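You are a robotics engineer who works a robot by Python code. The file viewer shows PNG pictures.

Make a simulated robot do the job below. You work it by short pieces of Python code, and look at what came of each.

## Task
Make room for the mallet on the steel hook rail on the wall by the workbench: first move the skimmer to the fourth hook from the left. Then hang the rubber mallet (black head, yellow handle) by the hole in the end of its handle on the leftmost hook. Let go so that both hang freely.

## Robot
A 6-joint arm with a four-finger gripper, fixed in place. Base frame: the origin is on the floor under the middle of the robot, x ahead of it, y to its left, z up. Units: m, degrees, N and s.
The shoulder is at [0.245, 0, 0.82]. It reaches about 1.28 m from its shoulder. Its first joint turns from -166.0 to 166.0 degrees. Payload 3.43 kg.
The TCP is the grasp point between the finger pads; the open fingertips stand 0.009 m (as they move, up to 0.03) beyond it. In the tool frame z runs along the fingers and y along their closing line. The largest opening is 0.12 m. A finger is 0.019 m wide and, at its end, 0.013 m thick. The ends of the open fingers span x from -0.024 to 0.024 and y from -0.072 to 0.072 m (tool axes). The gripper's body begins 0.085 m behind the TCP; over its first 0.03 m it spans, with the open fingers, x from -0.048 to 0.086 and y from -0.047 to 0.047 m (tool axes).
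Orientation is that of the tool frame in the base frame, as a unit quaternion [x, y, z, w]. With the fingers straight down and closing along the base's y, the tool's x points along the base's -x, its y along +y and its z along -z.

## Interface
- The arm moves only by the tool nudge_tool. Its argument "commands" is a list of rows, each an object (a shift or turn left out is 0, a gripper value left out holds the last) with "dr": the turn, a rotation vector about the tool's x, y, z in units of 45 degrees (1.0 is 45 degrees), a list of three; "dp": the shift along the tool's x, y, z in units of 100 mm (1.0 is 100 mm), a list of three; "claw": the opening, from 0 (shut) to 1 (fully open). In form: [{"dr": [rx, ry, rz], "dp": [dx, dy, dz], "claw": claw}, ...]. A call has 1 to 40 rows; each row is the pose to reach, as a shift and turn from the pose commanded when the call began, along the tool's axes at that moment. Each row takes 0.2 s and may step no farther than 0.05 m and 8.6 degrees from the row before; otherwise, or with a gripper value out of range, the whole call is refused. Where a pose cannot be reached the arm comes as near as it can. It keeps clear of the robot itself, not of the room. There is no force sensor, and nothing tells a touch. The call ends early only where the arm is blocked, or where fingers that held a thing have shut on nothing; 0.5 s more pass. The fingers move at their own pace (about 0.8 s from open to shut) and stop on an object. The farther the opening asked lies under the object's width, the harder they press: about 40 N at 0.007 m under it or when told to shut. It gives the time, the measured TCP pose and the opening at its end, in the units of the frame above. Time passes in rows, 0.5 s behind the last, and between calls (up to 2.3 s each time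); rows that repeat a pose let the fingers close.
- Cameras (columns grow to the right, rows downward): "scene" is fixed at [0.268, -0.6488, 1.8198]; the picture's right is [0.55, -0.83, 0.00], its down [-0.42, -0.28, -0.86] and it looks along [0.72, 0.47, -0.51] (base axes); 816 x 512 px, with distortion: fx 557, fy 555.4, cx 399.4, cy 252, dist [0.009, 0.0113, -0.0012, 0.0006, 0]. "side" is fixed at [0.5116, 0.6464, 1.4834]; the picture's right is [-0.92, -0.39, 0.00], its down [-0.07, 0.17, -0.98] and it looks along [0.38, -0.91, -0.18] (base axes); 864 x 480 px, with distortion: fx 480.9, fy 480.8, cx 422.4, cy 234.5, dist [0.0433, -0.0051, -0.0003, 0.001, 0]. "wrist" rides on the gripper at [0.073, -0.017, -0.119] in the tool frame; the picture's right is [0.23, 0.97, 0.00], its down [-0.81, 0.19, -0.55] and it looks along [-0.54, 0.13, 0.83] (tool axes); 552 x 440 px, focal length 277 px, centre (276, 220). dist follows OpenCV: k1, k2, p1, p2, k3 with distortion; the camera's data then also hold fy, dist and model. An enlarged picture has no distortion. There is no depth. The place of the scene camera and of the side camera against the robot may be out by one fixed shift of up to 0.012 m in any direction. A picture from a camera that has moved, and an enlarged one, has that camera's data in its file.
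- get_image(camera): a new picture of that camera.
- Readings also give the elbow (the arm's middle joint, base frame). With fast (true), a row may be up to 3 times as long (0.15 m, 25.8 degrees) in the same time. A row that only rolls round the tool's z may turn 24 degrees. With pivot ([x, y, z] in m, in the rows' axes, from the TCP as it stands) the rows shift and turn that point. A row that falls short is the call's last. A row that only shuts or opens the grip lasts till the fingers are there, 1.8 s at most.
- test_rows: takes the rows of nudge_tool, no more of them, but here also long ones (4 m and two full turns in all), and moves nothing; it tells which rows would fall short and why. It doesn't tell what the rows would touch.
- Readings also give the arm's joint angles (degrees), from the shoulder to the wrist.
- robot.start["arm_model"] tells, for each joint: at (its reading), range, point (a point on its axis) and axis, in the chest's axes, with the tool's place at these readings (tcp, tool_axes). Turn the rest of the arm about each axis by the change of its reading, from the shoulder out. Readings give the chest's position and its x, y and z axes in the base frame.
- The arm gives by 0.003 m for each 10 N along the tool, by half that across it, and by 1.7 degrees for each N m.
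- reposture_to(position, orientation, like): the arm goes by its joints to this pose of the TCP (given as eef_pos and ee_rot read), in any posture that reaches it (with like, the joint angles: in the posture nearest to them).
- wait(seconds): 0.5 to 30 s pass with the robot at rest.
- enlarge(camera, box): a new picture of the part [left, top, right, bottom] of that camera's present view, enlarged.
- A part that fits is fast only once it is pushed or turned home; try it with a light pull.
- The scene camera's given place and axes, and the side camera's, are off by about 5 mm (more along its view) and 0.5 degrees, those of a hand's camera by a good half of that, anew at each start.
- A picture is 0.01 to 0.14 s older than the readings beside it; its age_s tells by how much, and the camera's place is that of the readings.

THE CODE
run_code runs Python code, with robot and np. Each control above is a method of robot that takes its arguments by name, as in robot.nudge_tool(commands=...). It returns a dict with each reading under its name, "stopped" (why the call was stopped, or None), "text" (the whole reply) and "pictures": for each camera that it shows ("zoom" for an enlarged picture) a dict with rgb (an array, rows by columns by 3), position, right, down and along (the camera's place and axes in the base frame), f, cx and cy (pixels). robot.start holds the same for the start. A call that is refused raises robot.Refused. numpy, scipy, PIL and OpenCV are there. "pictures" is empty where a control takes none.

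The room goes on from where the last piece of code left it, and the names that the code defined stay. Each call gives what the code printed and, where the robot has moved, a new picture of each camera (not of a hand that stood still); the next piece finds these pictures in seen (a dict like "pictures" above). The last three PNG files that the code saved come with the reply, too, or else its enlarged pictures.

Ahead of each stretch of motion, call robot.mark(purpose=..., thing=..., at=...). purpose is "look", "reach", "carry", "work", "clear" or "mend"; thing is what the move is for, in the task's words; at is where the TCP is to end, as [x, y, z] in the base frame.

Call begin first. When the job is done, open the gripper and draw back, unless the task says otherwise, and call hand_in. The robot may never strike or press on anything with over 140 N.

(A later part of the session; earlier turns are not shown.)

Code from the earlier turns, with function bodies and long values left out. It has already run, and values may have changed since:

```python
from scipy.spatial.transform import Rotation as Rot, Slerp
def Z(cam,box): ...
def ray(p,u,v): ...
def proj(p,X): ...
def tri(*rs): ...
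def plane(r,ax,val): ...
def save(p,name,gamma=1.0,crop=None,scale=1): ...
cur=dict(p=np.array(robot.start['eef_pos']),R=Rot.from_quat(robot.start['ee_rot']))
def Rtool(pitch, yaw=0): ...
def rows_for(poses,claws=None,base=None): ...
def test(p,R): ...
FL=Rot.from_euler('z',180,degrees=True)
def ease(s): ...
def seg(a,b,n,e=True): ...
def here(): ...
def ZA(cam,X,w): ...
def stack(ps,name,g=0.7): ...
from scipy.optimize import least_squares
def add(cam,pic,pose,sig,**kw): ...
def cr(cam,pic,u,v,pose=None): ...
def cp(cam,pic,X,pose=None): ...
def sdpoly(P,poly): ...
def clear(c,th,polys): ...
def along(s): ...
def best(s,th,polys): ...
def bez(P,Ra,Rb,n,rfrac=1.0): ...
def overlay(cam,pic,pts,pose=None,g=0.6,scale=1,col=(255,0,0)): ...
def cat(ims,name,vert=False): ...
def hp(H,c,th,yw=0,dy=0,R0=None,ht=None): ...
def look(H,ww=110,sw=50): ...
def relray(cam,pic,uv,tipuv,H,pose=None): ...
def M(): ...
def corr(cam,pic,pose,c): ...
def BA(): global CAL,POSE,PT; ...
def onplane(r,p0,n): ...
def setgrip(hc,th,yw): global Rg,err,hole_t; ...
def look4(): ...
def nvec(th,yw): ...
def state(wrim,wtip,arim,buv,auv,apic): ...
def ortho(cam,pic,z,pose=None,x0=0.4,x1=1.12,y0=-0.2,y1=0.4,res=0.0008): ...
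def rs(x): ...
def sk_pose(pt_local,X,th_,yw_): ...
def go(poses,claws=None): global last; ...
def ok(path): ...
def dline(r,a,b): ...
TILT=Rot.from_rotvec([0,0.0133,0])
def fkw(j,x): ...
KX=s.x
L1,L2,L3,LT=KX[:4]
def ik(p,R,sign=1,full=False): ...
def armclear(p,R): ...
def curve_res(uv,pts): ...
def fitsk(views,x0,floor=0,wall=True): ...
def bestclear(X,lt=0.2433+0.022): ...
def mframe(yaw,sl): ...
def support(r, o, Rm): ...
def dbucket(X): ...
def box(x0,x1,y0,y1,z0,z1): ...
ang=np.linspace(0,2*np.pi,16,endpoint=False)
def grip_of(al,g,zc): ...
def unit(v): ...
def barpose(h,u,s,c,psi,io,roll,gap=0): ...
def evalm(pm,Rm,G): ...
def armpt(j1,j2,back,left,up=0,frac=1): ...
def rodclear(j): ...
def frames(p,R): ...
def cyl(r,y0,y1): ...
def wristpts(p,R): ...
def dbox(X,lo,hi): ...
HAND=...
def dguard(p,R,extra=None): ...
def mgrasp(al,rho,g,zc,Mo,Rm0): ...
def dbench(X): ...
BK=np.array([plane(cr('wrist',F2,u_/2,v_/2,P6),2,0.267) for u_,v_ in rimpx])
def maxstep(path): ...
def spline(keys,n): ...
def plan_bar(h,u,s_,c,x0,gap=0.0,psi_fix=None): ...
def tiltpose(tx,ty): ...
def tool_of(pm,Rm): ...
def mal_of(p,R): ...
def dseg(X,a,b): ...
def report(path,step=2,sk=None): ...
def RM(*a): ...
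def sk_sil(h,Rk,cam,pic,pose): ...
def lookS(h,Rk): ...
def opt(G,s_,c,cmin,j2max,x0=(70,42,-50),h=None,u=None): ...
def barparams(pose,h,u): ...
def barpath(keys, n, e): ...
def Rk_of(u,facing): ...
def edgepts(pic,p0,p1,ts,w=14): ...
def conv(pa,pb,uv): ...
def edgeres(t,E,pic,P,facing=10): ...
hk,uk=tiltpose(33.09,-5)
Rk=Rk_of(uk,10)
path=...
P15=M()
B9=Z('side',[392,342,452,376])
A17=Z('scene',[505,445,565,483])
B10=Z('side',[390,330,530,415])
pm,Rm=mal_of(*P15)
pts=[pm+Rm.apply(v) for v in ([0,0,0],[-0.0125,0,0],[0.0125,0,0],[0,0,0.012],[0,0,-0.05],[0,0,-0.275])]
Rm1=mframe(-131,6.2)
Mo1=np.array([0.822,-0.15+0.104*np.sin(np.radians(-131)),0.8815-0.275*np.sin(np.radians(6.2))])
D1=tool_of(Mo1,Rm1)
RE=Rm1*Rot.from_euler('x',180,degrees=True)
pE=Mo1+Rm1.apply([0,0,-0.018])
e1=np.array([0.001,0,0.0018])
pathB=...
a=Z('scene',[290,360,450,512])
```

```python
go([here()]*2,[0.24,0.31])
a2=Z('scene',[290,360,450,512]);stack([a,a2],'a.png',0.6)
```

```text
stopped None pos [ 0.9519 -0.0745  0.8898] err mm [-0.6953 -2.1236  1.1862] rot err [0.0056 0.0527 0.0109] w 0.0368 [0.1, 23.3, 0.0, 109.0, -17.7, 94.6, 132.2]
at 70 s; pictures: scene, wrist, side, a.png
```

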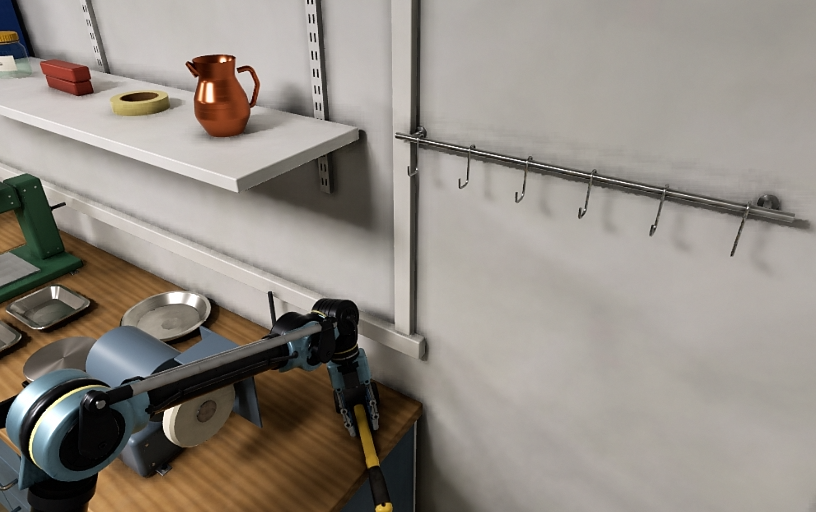

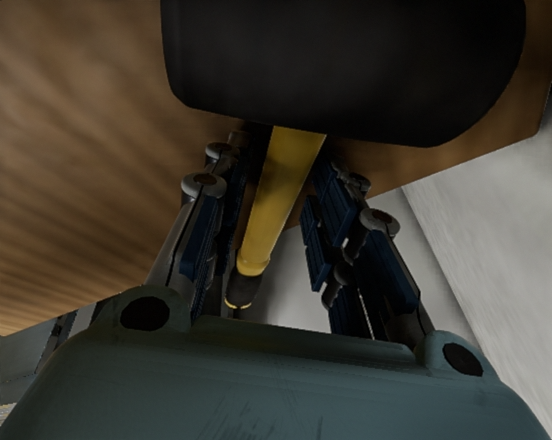

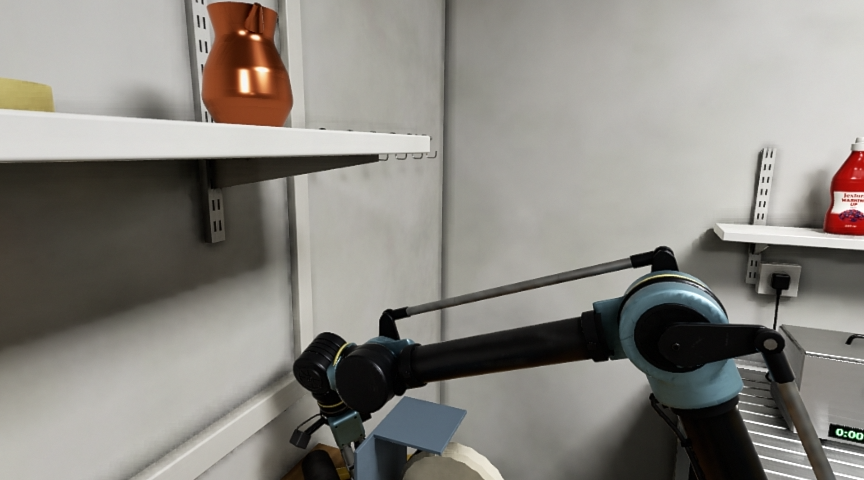

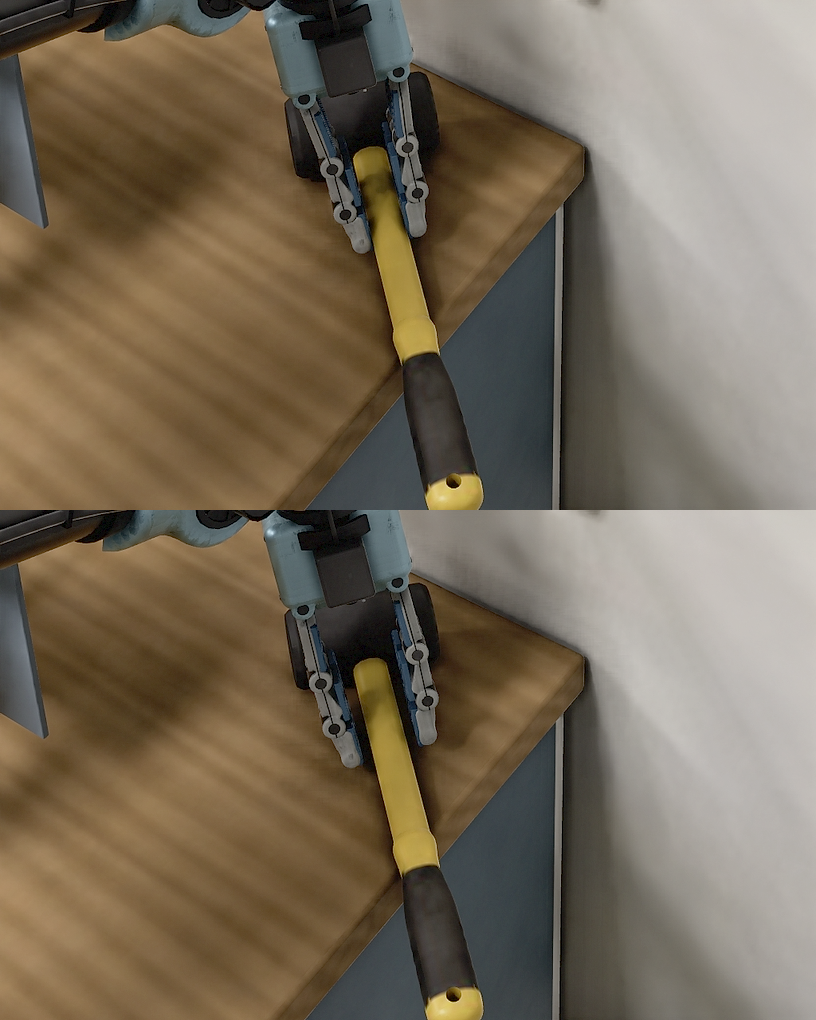

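```python
P16=M()
X,e=tri(cr('scene',a2,454,485),cr('wrist',seen['wrist'],238,307.5,P16));print(X,e)
hj=mal_of(*P16);Xj=hj[0]+hj[1].apply([0,0,-0.22])+[0,0,0.0005]
Mo2=X+Rm1.apply([0.0125,0,0]);d=unit(Mo2-Xj);Rm2=mframe(np.degrees(np.arctan2(d[1],d[0])),np.degrees(-np.arcsin(d[2])));print(Mo2,np.degrees(np.arctan2(d[1],d[0])),np.degrees(-np.arcsin(d[2])))
RE=Rm2*Rot.from_euler('y',180,degrees=True);pE=Mo2+Rm2.apply([0,0,-0.022]);print(ik(pE,RE))
def fk6(j):
    w=fkw(j[:3],KX);R=TILT*Rot.from_euler('z',-j[0],degrees=True)*Rot.from_euler('y',90,degrees=True)*Rot.from_euler('ZYZ',j[3:6],degrees=True)
    return (w+R.apply([0,0,LT]),R)
preE=(pE-RE.apply([0,0,0.085]),RE)
up=(cur['p']-cur['R'].apply([0,0,0.05])+[-0.01,-0.012,0],cur['R'])
ja,jb=ik(*up)[:6],ik(*preE)[:6]
m1=fk6(ja*0.62+jb*0.38);m2=fk6(ja*0.25+jb*0.75)
path=spline([here(),up,(np.array([0.87,-0.19,0.97]),m1[1]),(np.array([0.795,-0.27,0.92]),m2[1]),preE],28)
def rep2(path,obj,step=2):
    for p,R in path[::-1][::step][::-1]:
        X=np.vstack([p+R.apply(np.vstack([HAND,box(-.024,.024,-.045,.045,-.03,.028)])),wristpts(p,R)]);j,c1,c2=armclear(p,R)
        print(p,j,'arm %d %d rod %d bench %d wall %d bucket %d obj %d guard %d'%(c1*1000,c2*1000,rodclear(j),dbench(X)*1000,(1.097-X[:,0].max())*1000,dbucket(X).min()*1000,1000*dseg(X,*obj),dguard(p,R)))
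rep2(path,(Mo2+Rm2.apply([0,0,0.0]),Mo2+Rm2.apply([0,0,-0.28])));print(maxstep(path))
```

```text
[ 0.8163 -0.2319  0.8627] [0.0005606498381605853, 0.0005606498381606437]
[ 0.8172 -0.2309  0.8503] -131.55638914569934 6.502715871519083
[ 43.6  34.3 154.1  97.   92.1  89.7  47.4]
[ 0.9507 -0.0696  0.9166] [ -0.3  22.2 105.9 -17.7  94.7 132.6  70.1] arm 210 298 rod 284 bench 26 wall 58 bucket 679 obj 5 guard 34
[ 0.9461 -0.0695  0.9383] [ -0.3  21.  103.5 -17.6  94.7 132.6  70.8] arm 213 320 rod 287 bench 48 wall 63 bucket 698 obj 28 guard 44
[ 0.9353 -0.0827  0.9501] [  2.4  19.4 101.8 -12.9  94.  130.2  70.7] arm 216 337 rod 288 bench 63 wall 73 bucket 699 obj 42 guard 62
[ 0.9168 -0.1136  0.9603] [  9.2  17.5 100.4  -1.7  93.7 124.2  70.5] arm 220 353 rod 284 bench 77 wall 92 bucket 688 obj 58 guard 118
[ 0.8935 -0.1541  0.9673] [ 18.3  16.9 100.6  12.7  96.3 116.3  70. ] arm 223 355 rod 273 bench 84 wall 119 bucket 671 obj 72 guard 185
[ 0.8705 -0.1893  0.97  ] [ 26.2  16.8 102.8  24.8  99.7 110.5  68.8] arm 224 354 rod 263 bench 94 wall 151 bucket 657 obj 75 guard 222
[ 0.8482 -0.2165  0.965 ] [ 32.7  16.3 106.6  35.  101.7 105.9  66.4] arm 226 347 rod 255 bench 98 wall 186 bucket 643 obj 71 guard 241
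[ 0.8251 -0.2426  0.9517] [ 39.3  17.2 112.9  46.9 104.6 101.8  63.1] arm 227 331 rod 244 bench 99 wall 216 bucket 625 obj 61 guard 263
[ 0.8056 -0.2621  0.9345] [ 44.7  19.2 120.6  58.9 106.9  99.2  59.7] arm 226 308 rod 234 bench 96 wall 233 bucket 607 obj 51 guard 282
[ 0.7936 -0.2707  0.9173] [ 48.   21.6 128.1  69.1 106.9  97.6  56.4] arm 225 282 rod 225 bench 89 wall 245 bucket 594 obj 44 guard 292
[ 0.7856 -0.2741  0.8982] [ 50.   24.5 135.6  78.  105.8  96.1  53.4] arm 222 256 rod 218 bench 81 wall 254 bucket 578 obj 35 guard 297
[ 0.78   -0.2763  0.8777] [ 51.3  28.4 143.   85.8 104.2  94.5  51. ] arm 218 233 rod 209 bench 77 wall 261 bucket 545 obj 31 guard 302
[ 0.7768 -0.2774  0.8586] [ 51.8  32.5 149.5  92.3 102.3  92.7  49.3] arm 212 215 rod 201 bench 75 wall 267 bucket 510 obj 33 guard 306
[ 0.7757 -0.2777  0.8431] [ 51.9  36.  154.6  97.1 100.3  90.7  48.3] arm 206 203 rod 195 bench 75 wall 267 bucket 472 obj 33 guard 309
(np.float64(0.024066963298585944), np.float64(7.726862682726584))
at 70 s; pictures: none, as the robot has not moved
```

```python
go(path,[0.31]*2+list(np.linspace(0.34,0.46,5))+[0.46]*21)
P17=M();w=Z('wrist',[190,60,400,228])
pts=[Mo2+Rm2.apply([0,0,-d]) for d in (0,0.05,0.1,0.15,0.2,0.245)]+[Mo2+Rm2.apply([-0.0125,0,0])]
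overlay('wrist',w,pts,P17,scale=1.8).save('w.png')
```

```text
stopped None pos [ 0.7753 -0.2792  0.8434] err mm [-0.401  -1.4939  0.2809] rot err [ 0.1136 -0.0227 -0.1032] w 0.0551 [51.9, 36.0, 0.0, 154.5, 97.2, 100.3, 90.7]
at 76 s; pictures: scene, wrist, side, w.png
```

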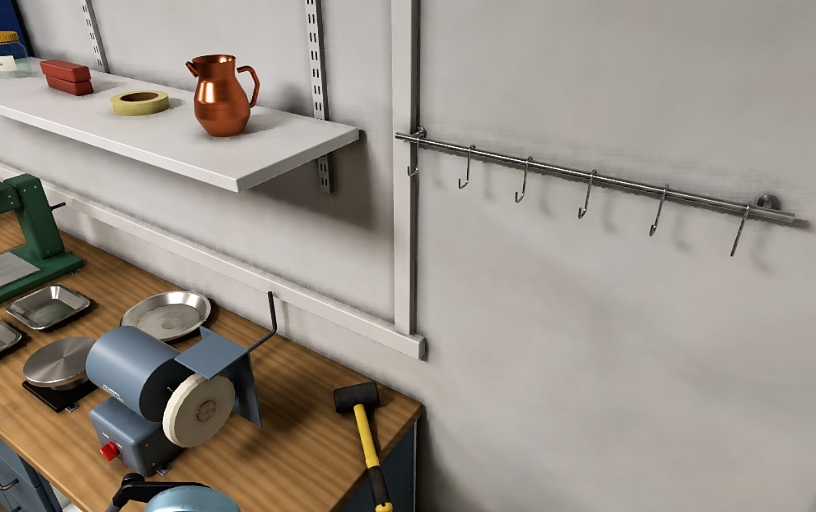

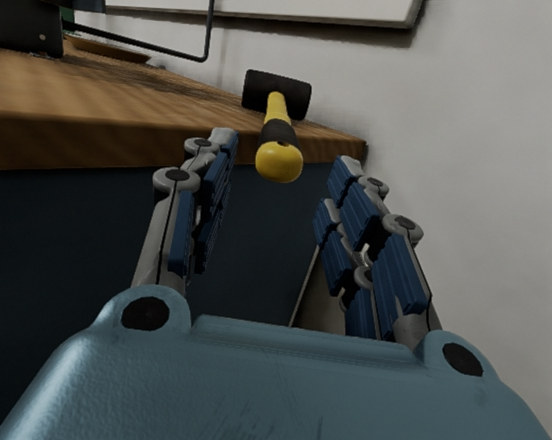

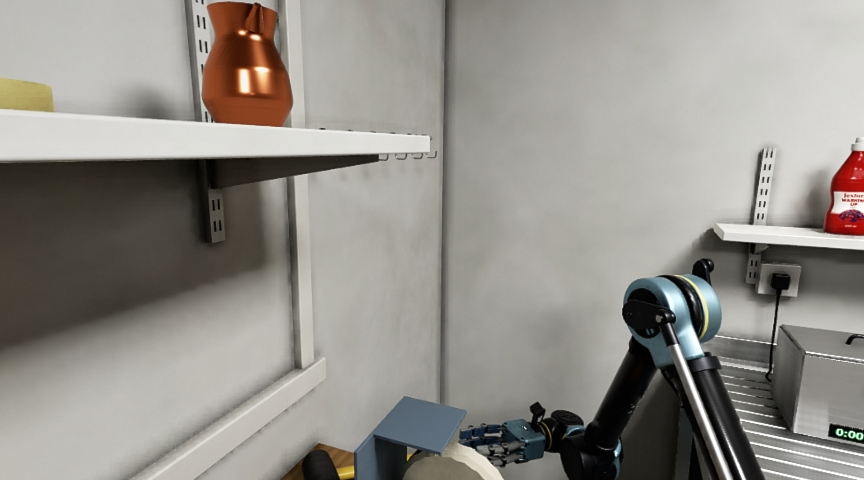

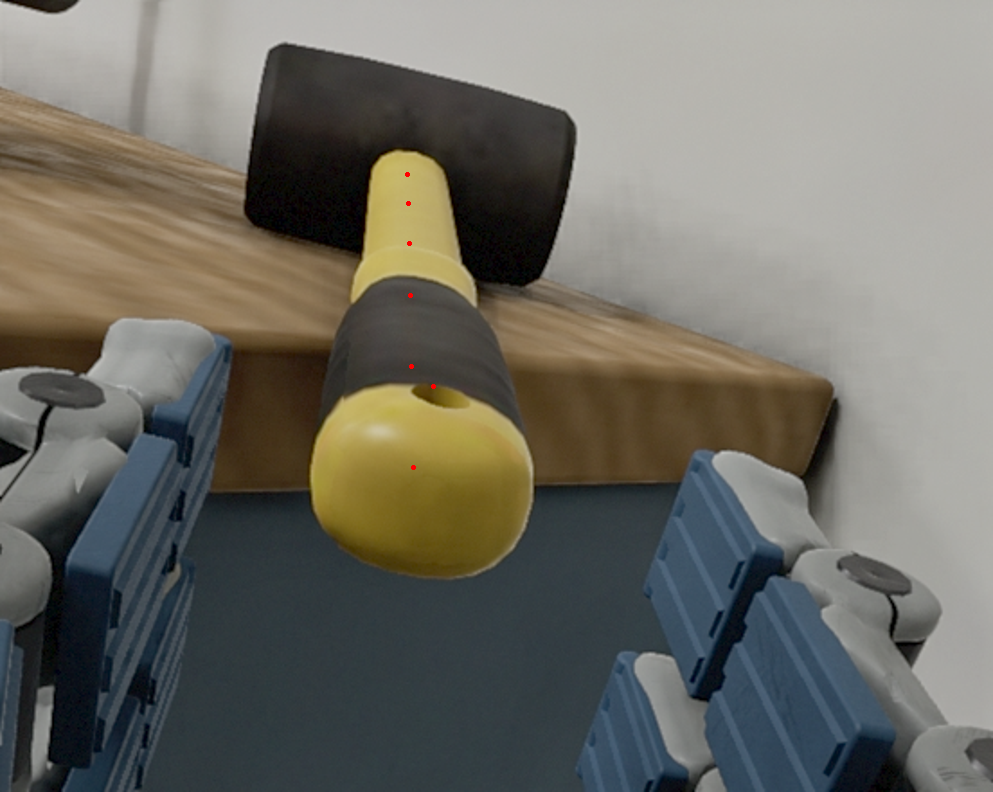

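```python
W17=w
X,e=tri(cr('scene',a2,454,485),cr('wrist',w,441/1.8,395/1.8,P17));print(X,e)
for nm,uv in dict(tl=(282,43),tr=(570,111),bl=(250,220),br=(535,284),top=(425,72)).items():
    print(nm,Rm2.inv().apply(onplane(cr('wrist',w,uv[0]/1.8,uv[1]/1.8,P17),Mo2+Rm2.apply([0,0,-0.275]),Rm2.apply([0,0,1]))-Mo2))
Mo2=X+Rm2.apply([0.0125,0,0]);d=unit(Mo2-Xj);Rm2=mframe(np.degrees(np.arctan2(d[1],d[0])),np.degrees(-np.arcsin(d[2])));print(Mo2,np.degrees(np.arctan2(d[1],d[0])),np.degrees(-np.arcsin(d[2])))
RE=Rm2*Rot.from_euler('y',180,degrees=True);pE=Mo2+Rm2.apply([0,0,-0.024])
print('bench',dbench(pE+RE.apply(box(-.024,.024,-.038,.038,0,.029))))
e2=np.array([0,-0.0008,0.0005])
q=(pE-e2,RE);path=bez([cur['p'],q[0]-RE.apply([0,0,0.05]),q[0]],cur['R'],RE,8)
go(path+[q]*2,[0.46]*4+[0.4]*4+[0.27,0.0])
P18=M();w=Z('wrist',[180,60,420,252])
pts=[Mo2+Rm2.apply([0,0,-d]) for d in (0,0.05,0.1,0.15,0.2,0.245)]+[Mo2+Rm2.apply([-0.0125,0,0])]
overlay('wrist',w,pts,P18,scale=1.8).save('w.png')
```

```text
[ 0.8177 -0.232   0.8616] [0.00034385065163401897, 0.00034385065163402493]
tl [-0.0232 -0.0457 -0.275 ]
tr [-0.0255  0.0473 -0.275 ]
bl [ 0.0305 -0.0468 -0.275 ]
br [ 0.0285  0.0516 -0.275 ]
top [-0.0256 -0.0004 -0.275 ]
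[ 0.8186 -0.2309  0.8492] -131.27466839621087 6.811547519684383
bench 0.014140881207313744
stopped None pos [ 0.8341 -0.213   0.8534] err mm [-0.2607 -0.8111  1.8976] rot err [ 0.0849 -0.0812 -0.3145] w 0.0324 [43.3, 34.5, 0.0, 154.1, 97.4, 91.9, 89.6]
at 79 s; pictures: scene, wrist, side, w.png
```

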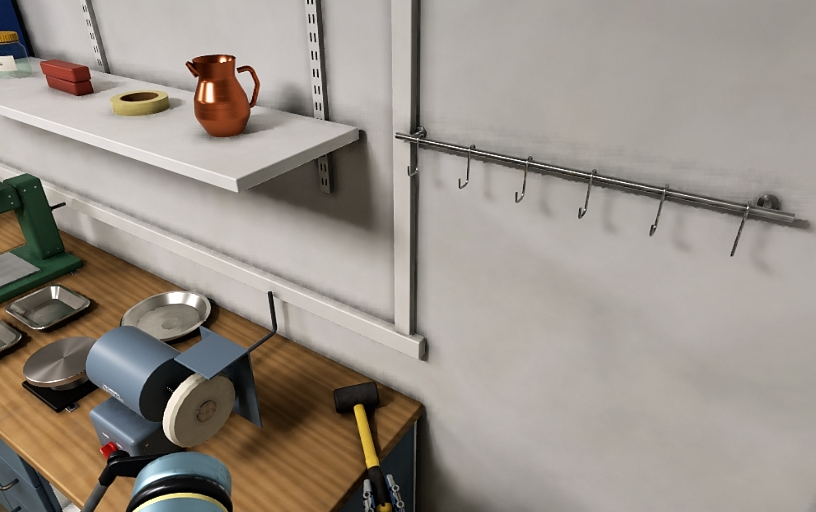

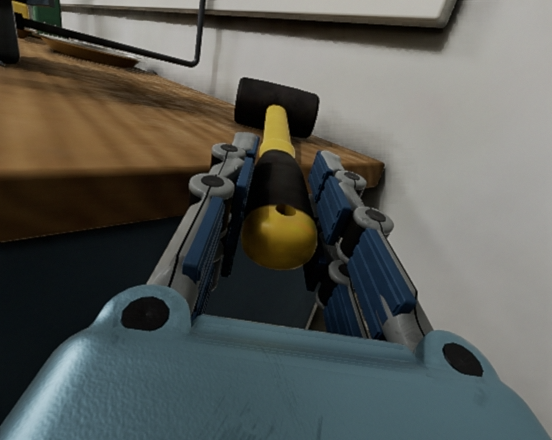

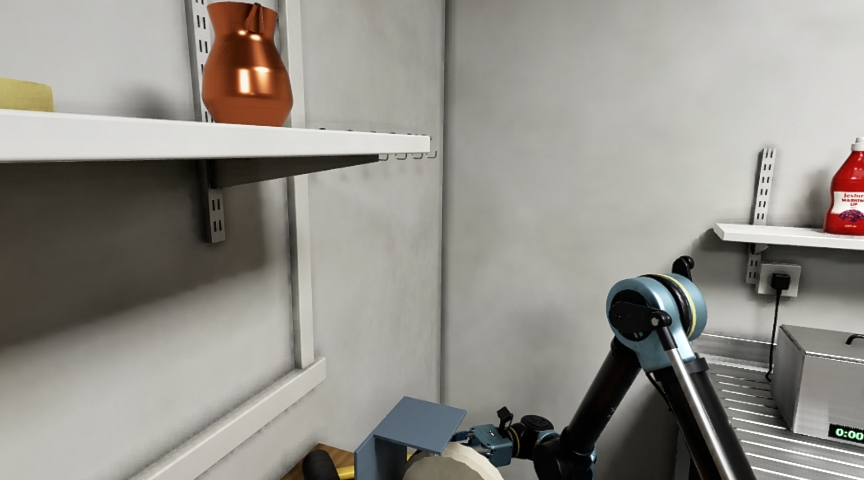

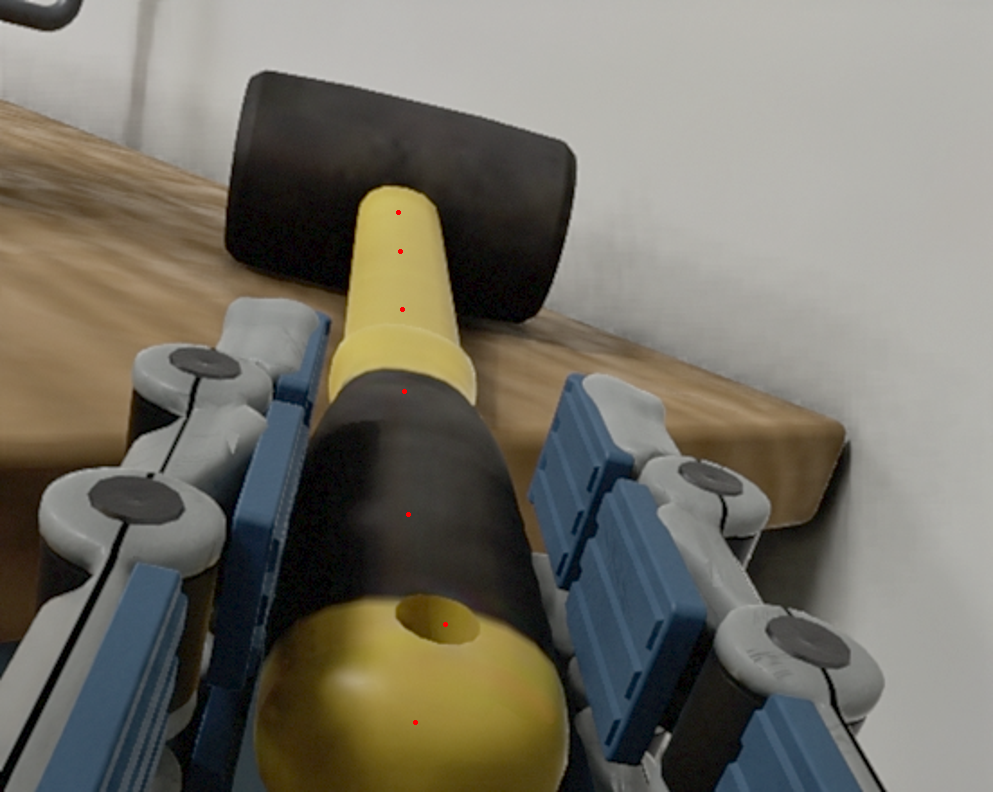

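```python
GM=(Rm2.inv().apply(P18[0]-Mo2),Rm2.inv()*P18[1])
MHEAD=np.vstack([np.c_[0.002+r_*np.cos(ang),np.full(16,y+0.001),-0.275+r_*np.sin(ang)] for y,r_ in ((-.049,.028),(0,.031),(.049,.028))])
HC=np.array([0.002,0.001,-0.275]);hc_t=GM[1].inv().apply(HC-GM[0]);print(hc_t)
h0=cur['p']+cur['R'].apply(hc_t);print(h0)
def byhead(h,R): return (np.array(h)-R.apply(hc_t),R)
ax=cur['R'].apply([0,-1,0]);R0=cur['R']
def raised(d): return Rot.from_rotvec(ax*np.radians(d))*R0
print(raised(80).apply([0,0,1]))
dirh=unit(np.r_[R0.apply([0,0,1])[:2],0]);n=17;path=[]
for i in range(1,n+1):
    s=0.5*i/n+0.5*ease(i/n);path.append(byhead(h0-dirh*0.075*s+[0,0,0.001+0.025*max(0,(s-0.75)/0.25)**2],raised(88*s)))
report(path);print(maxstep(path),wristpts(*path[-1]).max(0))
go(path)
P19=M();w2=Z('wrist',[180,60,420,252]);cat([overlay('wrist',w,[],P18),overlay('wrist',w2,[],P18)],'w.png')
```

```text
[-0.0039 -0.0002  0.251 ]
[ 0.9989 -0.0244  0.8774]
[ 0.1908  0.2174 -0.9573]
[ 0.832  -0.2149  0.8657] [ 43.7  31.5 150.9  94.3  92.5  89.6  47.6] arm 207 166 rod 210 bench 0 wall 44 bucket 507 sk 644 612 guard 173
[ 0.8278 -0.2196  0.9023] [ 44.4  23.6 141.5  85.9  93.1  89.2  48.7] arm 220 194 rod 225 bench 0 wall 49 bucket 575 sk 662 651 guard 172
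[ 0.8276 -0.2199  0.9484] [ 43.7  15.2 129.2  75.2  92.2  88.8  51.4] arm 231 241 rod 243 bench 0 wall 55 bucket 640 sk 659 694 guard 170
[ 0.8341 -0.2124  0.9979] [ 40.9   8.6 115.9  63.   89.4  89.7  55.9] arm 236 305 rod 259 bench 0 wall 62 bucket 663 sk 656 735 guard 168
[ 0.8481 -0.1965  1.0441] [ 35.8   5.1 103.7  49.9  85.5  93.1  61.4] arm 239 375 rod 274 bench 0 wall 69 bucket 658 sk 652 775 guard 167
[ 0.868  -0.1738  1.0814] [29.1  4.9 93.9 36.7 82.2 99.4 67.1] arm 239 435 rod 285 bench 0 wall 76 bucket 652 sk 649 809 guard 166
[ 0.8904 -0.1483  1.1085] [ 22.1   7.2  86.7  24.4  81.3 107.2  72.3] arm 236 467 rod 291 bench 0 wall 82 bucket 649 sk 648 837 guard 166
[ 0.9112 -0.1246  1.133 ] [ 16.1  10.8  81.   14.5  82.7 114.2  76.9] arm 232 471 rod 291 bench 9 wall 88 bucket 653 sk 655 863 guard 165
[ 0.9268 -0.1069  1.152 ] [ 11.9  14.3  76.7   7.9  85.  119.   80.4] arm 226 462 rod 288 bench 22 wall 92 bucket 663 sk 665 885 guard 165
(np.float64(0.025639293261862855), np.float64(6.4661103195603635)) [ 0.9451 -0.0431  1.4379]
stopped None pos [ 0.9277 -0.1089  1.1538] err mm [ 0.9005 -2.0259  1.7761] rot err [ 0.0312 -0.2321 -0.1821] w 0.0324 [12.1, 14.4, 0.0, 76.5, 8.0, 84.9, 118.9]
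at 83 s; pictures: scene, wrist, side, w.png
```

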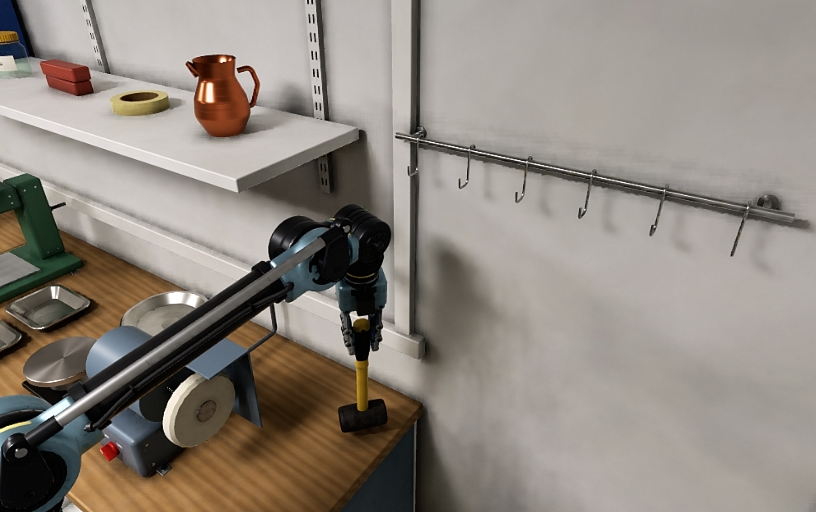

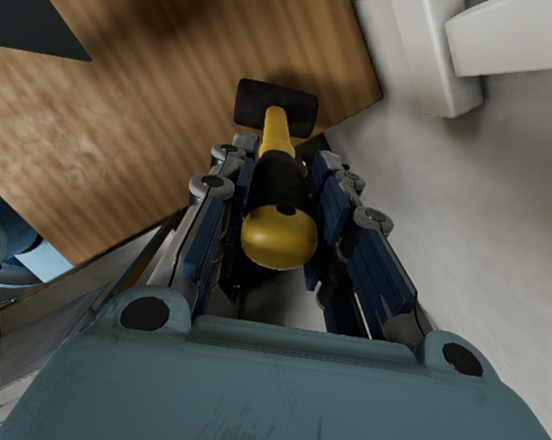

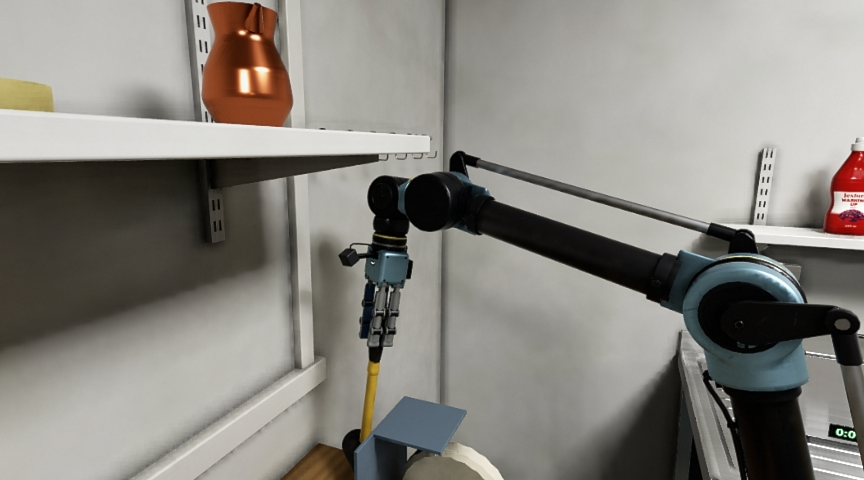

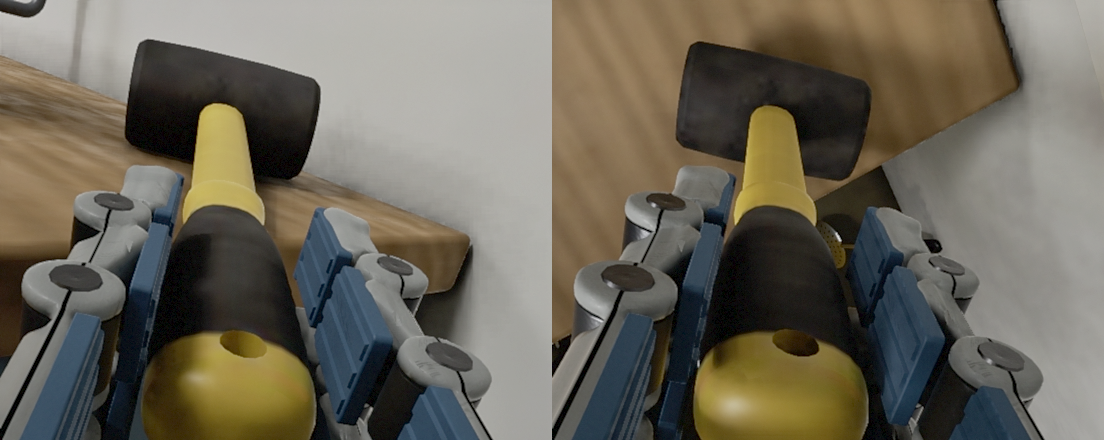

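```python
A18=Z('scene',[322,388,402,440]);W18=Z('wrist',[222,65,332,153]);B11=Z('side',[325,410,405,465])
pm,Rm=mal_of(*P19);X=pm+Rm.apply(MHEAD)
overlay('scene',A18,X).save('a.png');overlay('wrist',W18,X,P19,scale=1.5).save('w.png');overlay('side',B11,X).save('b.png')
```

```text
at 83 s; pictures: a.png, w.png, b.png
```

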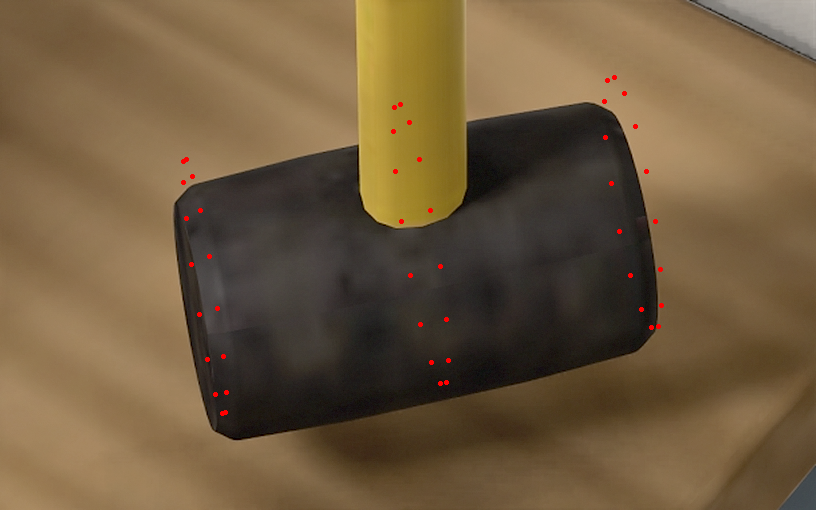

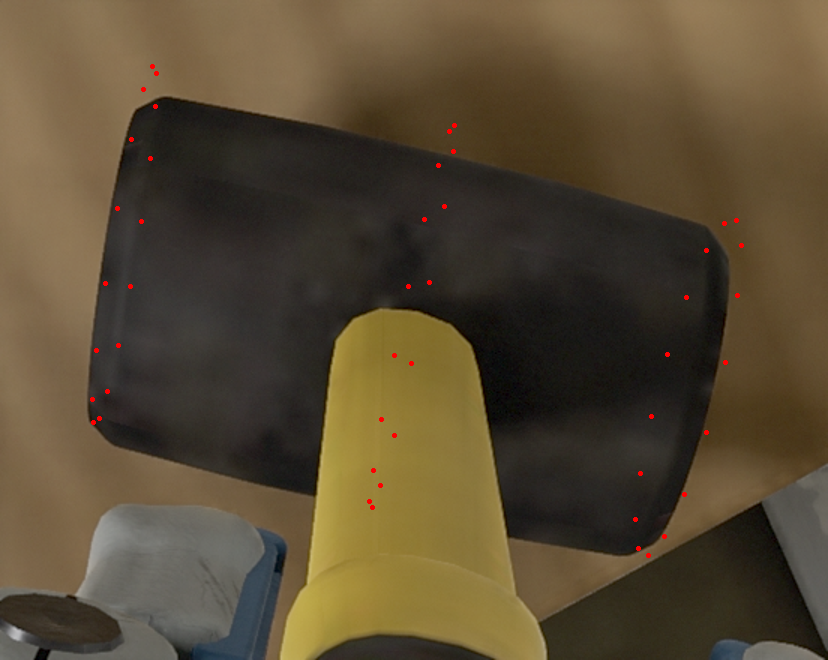

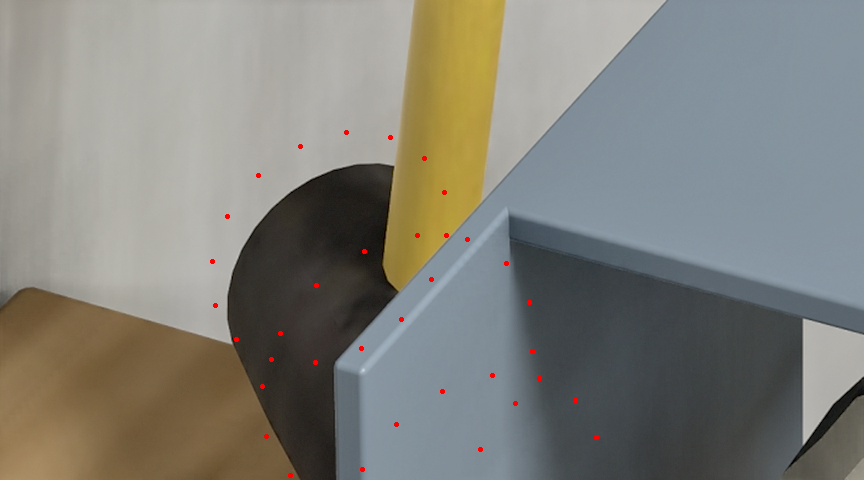

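```python
sil=[('scene',A18,None,(200,182),1),('scene',A18,None,(585,102),1),('scene',A18,None,(240,439),1),('scene',A18,None,(635,352),1),('scene',A18,None,(440,399),0),('scene',A18,None,(357,145),0),
('wrist',W18,P19,(168/1.5,97/1.5),1),('wrist',W18,P19,(705/1.5,225/1.5),1),('wrist',W18,P19,(115/1.5,445/1.5),1),('wrist',W18,P19,(622/1.5,554/1.5),1),('wrist',W18,P19,(445/1.5,155/1.5),0),('side',B11,None,(285,447),0)]
def rs(x):
    c=pm+Rm.apply([x[0],0,x[1]]);d=Rm.apply([x[2],1,x[3]])
    return [(abs(dline(cr(cam,pic,*uv,P),c,c+d))-(x[5] if e_ else x[4]))*1000 for cam,pic,P,uv,e_ in sil]
o=least_squares(rs,[0.005,-0.28,0,0,0.029,0.028],x_scale=0.01);print(o.x,np.round(o.fun,1))
HC=np.array([o.x[0],0.0005,o.x[1]]);hc_t=GM[1].inv().apply(HC-GM[0]);print(hc_t)
MHEAD=np.vstack([HC+np.c_[r_*np.cos(ang),np.full(16,y),r_*np.sin(ang)] for y,r_ in ((-.049,.0285),(-.025,.029),(0,.0295),(.025,.029),(.049,.0285))])
def headpose(tx,ty,s_,yo,nu,beta,gap):
    h,u=tiltpose(tx,ty);R=Rtool(-90+beta,nu);a=R.apply([0,1,0]);N=unit(np.cross(u,a))
    return byhead(h+u*(s_-0.3355)-N*(0.0295+0.0035+gap)-a*yo,R)
def headparams(pose,h,u):
    c=pose[0]+pose[1].apply(hc_t);a=pose[1].apply([0,1,0]);N=unit(np.cross(u,a));t=np.linalg.solve(np.c_[u,-a,-N],c-h);return np.array([t[0]+0.3355,t[1],t[2]-0.033])
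Q0=headpose(33.09,-5,0.20,-0.085,-11,12,0.007)
report([Q0,headpose(33.09,-5,0.20,-0.031,-11,12,0.007),headpose(20,0,0.193,-0.031,-5,12,0),headpose(7,5,0.185,-0.031,40,12,0),headpose(-2,-3,0.18,-0.031,43,12,0)],1)
path=spline([here(),byhead([0.92,-0.30,0.91],Rtool(-88,70)*FL),byhead([0.93,-0.37,0.72],Rtool(-90,-62)),byhead([0.99,-0.35,0.42],Rtool(-83,-22)),(Q0[0]+[-0.008,0.005,0.03],Q0[1])],34)
report(path);print(maxstep(path))
```

```text
[ 0.0052 -0.279  -0.0211 -0.0025  0.0288  0.0277] [ 0.1  0.1  0.1  0.1 -0.   0.  -0.1 -0.2 -0.1 -0.1  0.  -0. ]
[-0.0071 -0.0007  0.255 ]
[ 1.0061 -0.3231  0.3977] [ 24.   64.8 150.3   3.1  77.6 -13.4  69.1] arm 78 71 rod 97 bench 47 wall -4 bucket 157 sk 37 124 guard 289
[ 0.9958 -0.3762  0.3977] [ 27.9  65.7 148.6   3.9  77.9 -17.3  70.5] arm 78 105 rod 93 bench 86 wall 5 bucket 124 sk 12 110 guard 327
[ 0.9468 -0.3618  0.421 ] [ 29.1  60.6 152.9   5.3  78.4 -24.6  65.2] arm 100 108 rod 117 bench 78 wall 58 bucket 93 sk 4 162 guard 311
[ 0.888  -0.3731  0.4273] [ 34.3  59.3 154.2  12.   86.2 -74.7  63.7] arm 111 144 rod 124 bench 114 wall 109 bucket 61 sk 46 207 guard 342
[ 0.8592 -0.4005  0.4302] [ 37.4  58.8 154.6  12.3  87.4 -80.8  63.2] arm 118 165 rod 127 bench 136 wall 139 bucket 25 sk 54 228 guard 363
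[ 0.9248 -0.1498  1.1576] [ 15.1  16.   75.3   6.8  86.3 113.3  81.7] arm 224 455 rod 280 bench 24 wall 100 bucket 643 sk 645 878 guard 191
[ 0.9228 -0.2007  1.162 ] [ 18.8  18.5  73.7   5.5  87.7 105.8  83.3] arm 220 445 rod 269 bench 29 wall 108 bucket 628 sk 630 870 guard 230
[ 0.921  -0.2521  1.1645] [22.2 21.4 72.1  3.9 88.8 97.  84.9] arm 215 433 rod 257 bench 65 wall 115 bucket 614 sk 618 863 guard 279
[ 0.9201 -0.2938  1.1651] [24.9 24.  70.8  2.6 89.4 87.3 86.3] arm 211 422 rod 247 bench 109 wall 120 bucket 604 sk 609 858 guard 296
[ 0.9204 -0.3201  1.1534] [26.5 25.2 71.7  1.8 89.6 76.1 86.4] arm 209 417 rod 242 bench 139 wall 123 bucket 587 sk 594 844 guard 302
[ 0.9221 -0.3429  1.104 ] [27.8 25.2 78.4  1.2 89.7 60.5 84. ] arm 209 417 rod 241 bench 165 wall 124 bucket 533 sk 544 792 guard 296
[ 0.9247 -0.3588  1.0324] [28.5 25.4 87.7  0.7 89.6 44.1 80.5] arm 209 415 rod 239 bench 171 wall 116 bucket 460 sk 474 720 guard 284
[ 0.928  -0.3633  0.9624] [28.6 26.2 96.3  0.3 89.2 31.3 77. ] arm 208 386 rod 237 bench 171 wall 109 bucket 390 sk 407 651 guard 272
[ 0.9328 -0.359   0.8919] [ 28.   27.5 105.   -0.1  87.9  20.3  73.3] arm 205 326 rod 235 bench 165 wall 99 bucket 321 sk 342 583 guard 257
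[ 0.9393 -0.3508  0.8165] [ 27.1  29.9 114.1  -0.1  86.   10.   69.8] arm 199 256 rod 230 bench 145 wall 87 bucket 251 sk 275 511 guard 247
[ 0.9469 -0.3419  0.7416] [ 26.4  33.5 122.8   0.3  84.    1.6  67. ] arm 190 192 rod 221 bench 130 wall 74 bucket 187 sk 208 441 guard 244
[ 0.955 -0.335  0.672] [ 25.8  38.2 130.3   0.8  82.3  -3.8  65.3] arm 177 145 rod 207 bench 84 wall 62 bucket 140 sk 148 374 guard 245
[ 0.9637 -0.3302  0.6092] [ 25.3  43.3 136.5   1.4  81.   -7.4  64.7] arm 161 117 rod 190 bench 67 wall 49 bucket 116 sk 99 314 guard 248
[ 0.9732 -0.3261  0.5524] [ 24.9  48.5 141.4   1.9  79.9 -10.2  64.9] arm 143 99 rod 170 bench 59 wall 36 bucket 116 sk 57 260 guard 251
[ 0.9826 -0.3227  0.5025] [ 24.5  53.4 145.2   2.4  79.  -12.1  65.6] arm 124 86 rod 150 bench 48 wall 24 bucket 131 sk 31 214 guard 255
[ 0.9911 -0.3201  0.4606] [ 24.2  57.8 147.8   2.8  78.2 -13.   66.5] arm 107 78 rod 130 bench 40 wall 12 bucket 143 sk 33 177 guard 265
[ 0.9981 -0.3181  0.4277] [ 23.9  61.3 149.6   3.   77.6 -13.3  67.5] arm 93 72 rod 114 bench 42 wall 3 bucket 153 sk 38 150 guard 274
(np.float64(0.03838930285466349), np.float64(7.932409574174394))
at 83 s; pictures: none, as the robot has not moved
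```

```python
e3=np.array([0.001,-0.0015,0.0015])
Q0=headpose(33.09,-5,0.19,-0.078,-3,11,0.008)
Qs=(Q0[0]+[-0.006,0.003,0.07]-e3,Q0[1])
path=spline([here(),byhead([0.92,-0.30,0.91],Rtool(-88,70)*FL),byhead([0.93,-0.365,0.72],Rtool(-90,-60)),byhead([0.985,-0.335,0.43],Rtool(-83,-16)),Qs],36)
report(path[-12:]+[Q0]);print(maxstep(path))
robot.mark(purpose='mend',thing='skimmer',at=Q0[0].tolist())
go(path)
def lookH(h,Rk,box=[150,0,430,224]):
    P=M();f=Z('wrist',box);pts=sk_sil(h,Rk,'wrist',f,P)
    overlay('wrist',f,pts+list(BK),P,g=0.45,scale=2).save('f1.png');return f,P
F11,P20=lookH(hk,Rk,[100,0,380,224])
```

```text
[ 0.9459 -0.3246  0.709 ] [ 25.5  34.5 127.2   1.2  83.   -7.2  65. ] arm 186 159 rod 219 bench 97 wall 75 bucket 169 sk 184 412 guard 236
[ 0.9523 -0.3238  0.6496] [ 25.5  39.1 133.4   1.9  81.8 -12.2  64.1] arm 173 129 rod 204 bench 70 wall 66 bucket 134 sk 132 355 guard 241
[ 0.9601 -0.324   0.5957] [ 25.4  44.  138.3   2.6  80.9 -16.2  64. ] arm 158 111 rod 187 bench 65 wall 56 bucket 118 sk 91 303 guard 248
[ 0.9684 -0.3246  0.5476] [ 25.4  48.7 142.2   3.3  80.2 -19.2  64.5] arm 143 100 rod 169 bench 61 wall 46 bucket 120 sk 58 257 guard 253
[ 0.9763 -0.3255  0.5062] [ 25.4  53.  145.    3.9  79.7 -21.3  65.3] arm 127 93 rod 151 bench 55 wall 36 bucket 131 sk 38 218 guard 261
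[ 0.9833 -0.3267  0.4723] [ 25.4  56.6 147.    4.4  79.3 -22.5  66.3] arm 113 89 rod 136 bench 51 wall 28 bucket 139 sk 34 187 guard 271
[ 0.9932 -0.3318  0.3899] [ 25.4  65.4 150.9   4.6  79.2 -22.8  69.1] arm 77 81 rod 94 bench 59 wall 17 bucket 141 sk 31 122 guard 303
(np.float64(0.035553243375166285), np.float64(7.389412887833416))
stopped None pos [ 0.9854 -0.3276  0.46  ] err mm [-0.8164 -0.2873  1.6363] rot err [ 0.3049  0.3125 -0.081 ] w 0.0324 [25.4, 58.1, 0.0, 147.4, 4.6, 79.6, -22.8]
at 91 s; pictures: scene, wrist, side, f1.png
```

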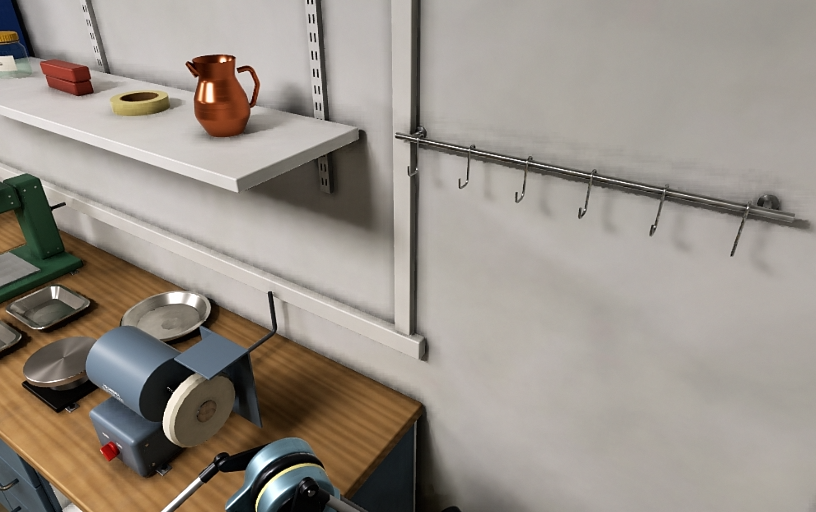

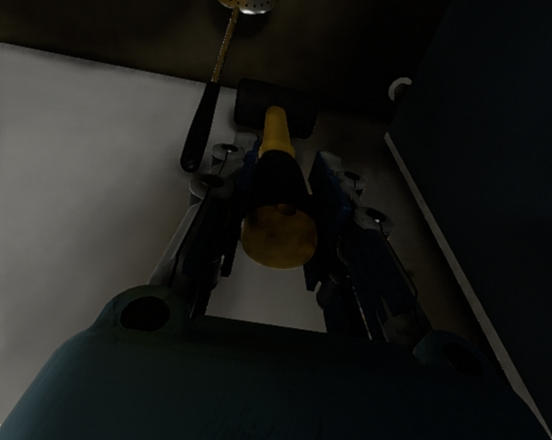

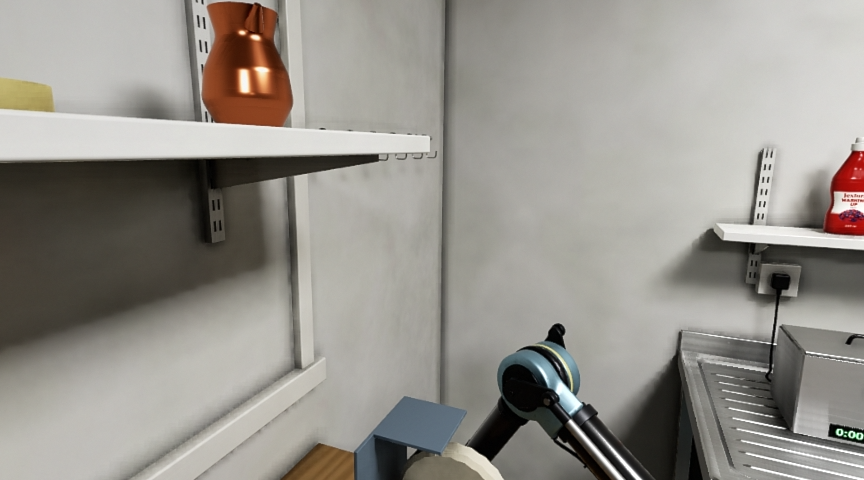

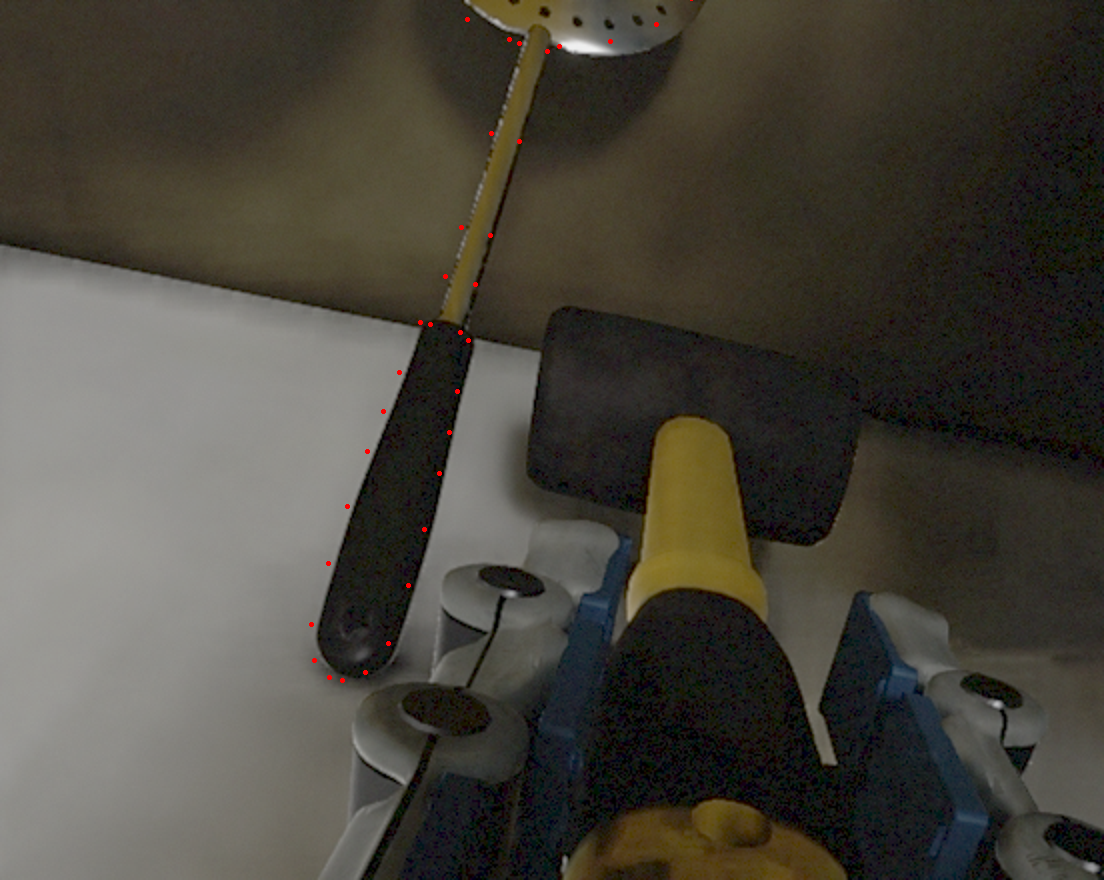

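```python
F12=Z('wrist',[205,0,290,68]);overlay('wrist',F12,[],P20,g=0.45,scale=2).save('f2.png')
v3=('wrist',F11,P20,dict(hole=np.array((352,621))/2,hend=np.array((447,332))/2,junc=np.array((539,30))/2),np.array([(467,1),(500,27),(560,49),(600,55),(650,49),(685,30),(703,2)])/2,1)
hk,Rk=fitsk([v3],[1.09,-0.424,0.285,-8,33,35]);uk=Rk.apply([0,0,1]);B0=hk-0.3355*uk;print(B0)
T0=np.degrees(np.arccos(uk[2]))*unit(uk[:2]);n_=Rk.apply([1,0,0]);print(T0,np.degrees(np.arctan2(n_[1],n_[0])))
overlay('wrist',F11,sk_sil(hk,Rk,'wrist',F11,P20),P20,g=0.45,scale=2).save('f1.png')
```

```text
[ 1.0878 -0.4222  0.2854 -8.2997 33.1252  1.8734] sd [0.002  0.001  0.0029 0.3527 0.5608 1.2833] 
res [-0.   0.1  0.1 -0.8 -0.6  2.  -0.4 -1.1  0.1 -0.1 -0.3 -0.5  0.1  0.2
  0. ] 
top [ 1.0961 -0.4234  0.2982] foot [ 0.9123 -0.3974  0.0005]
[ 0.9064 -0.3957  0.0044]
[32.7783 -4.7816] -6.0630289589850905
at 91 s; pictures: f2.png, f1.png
```

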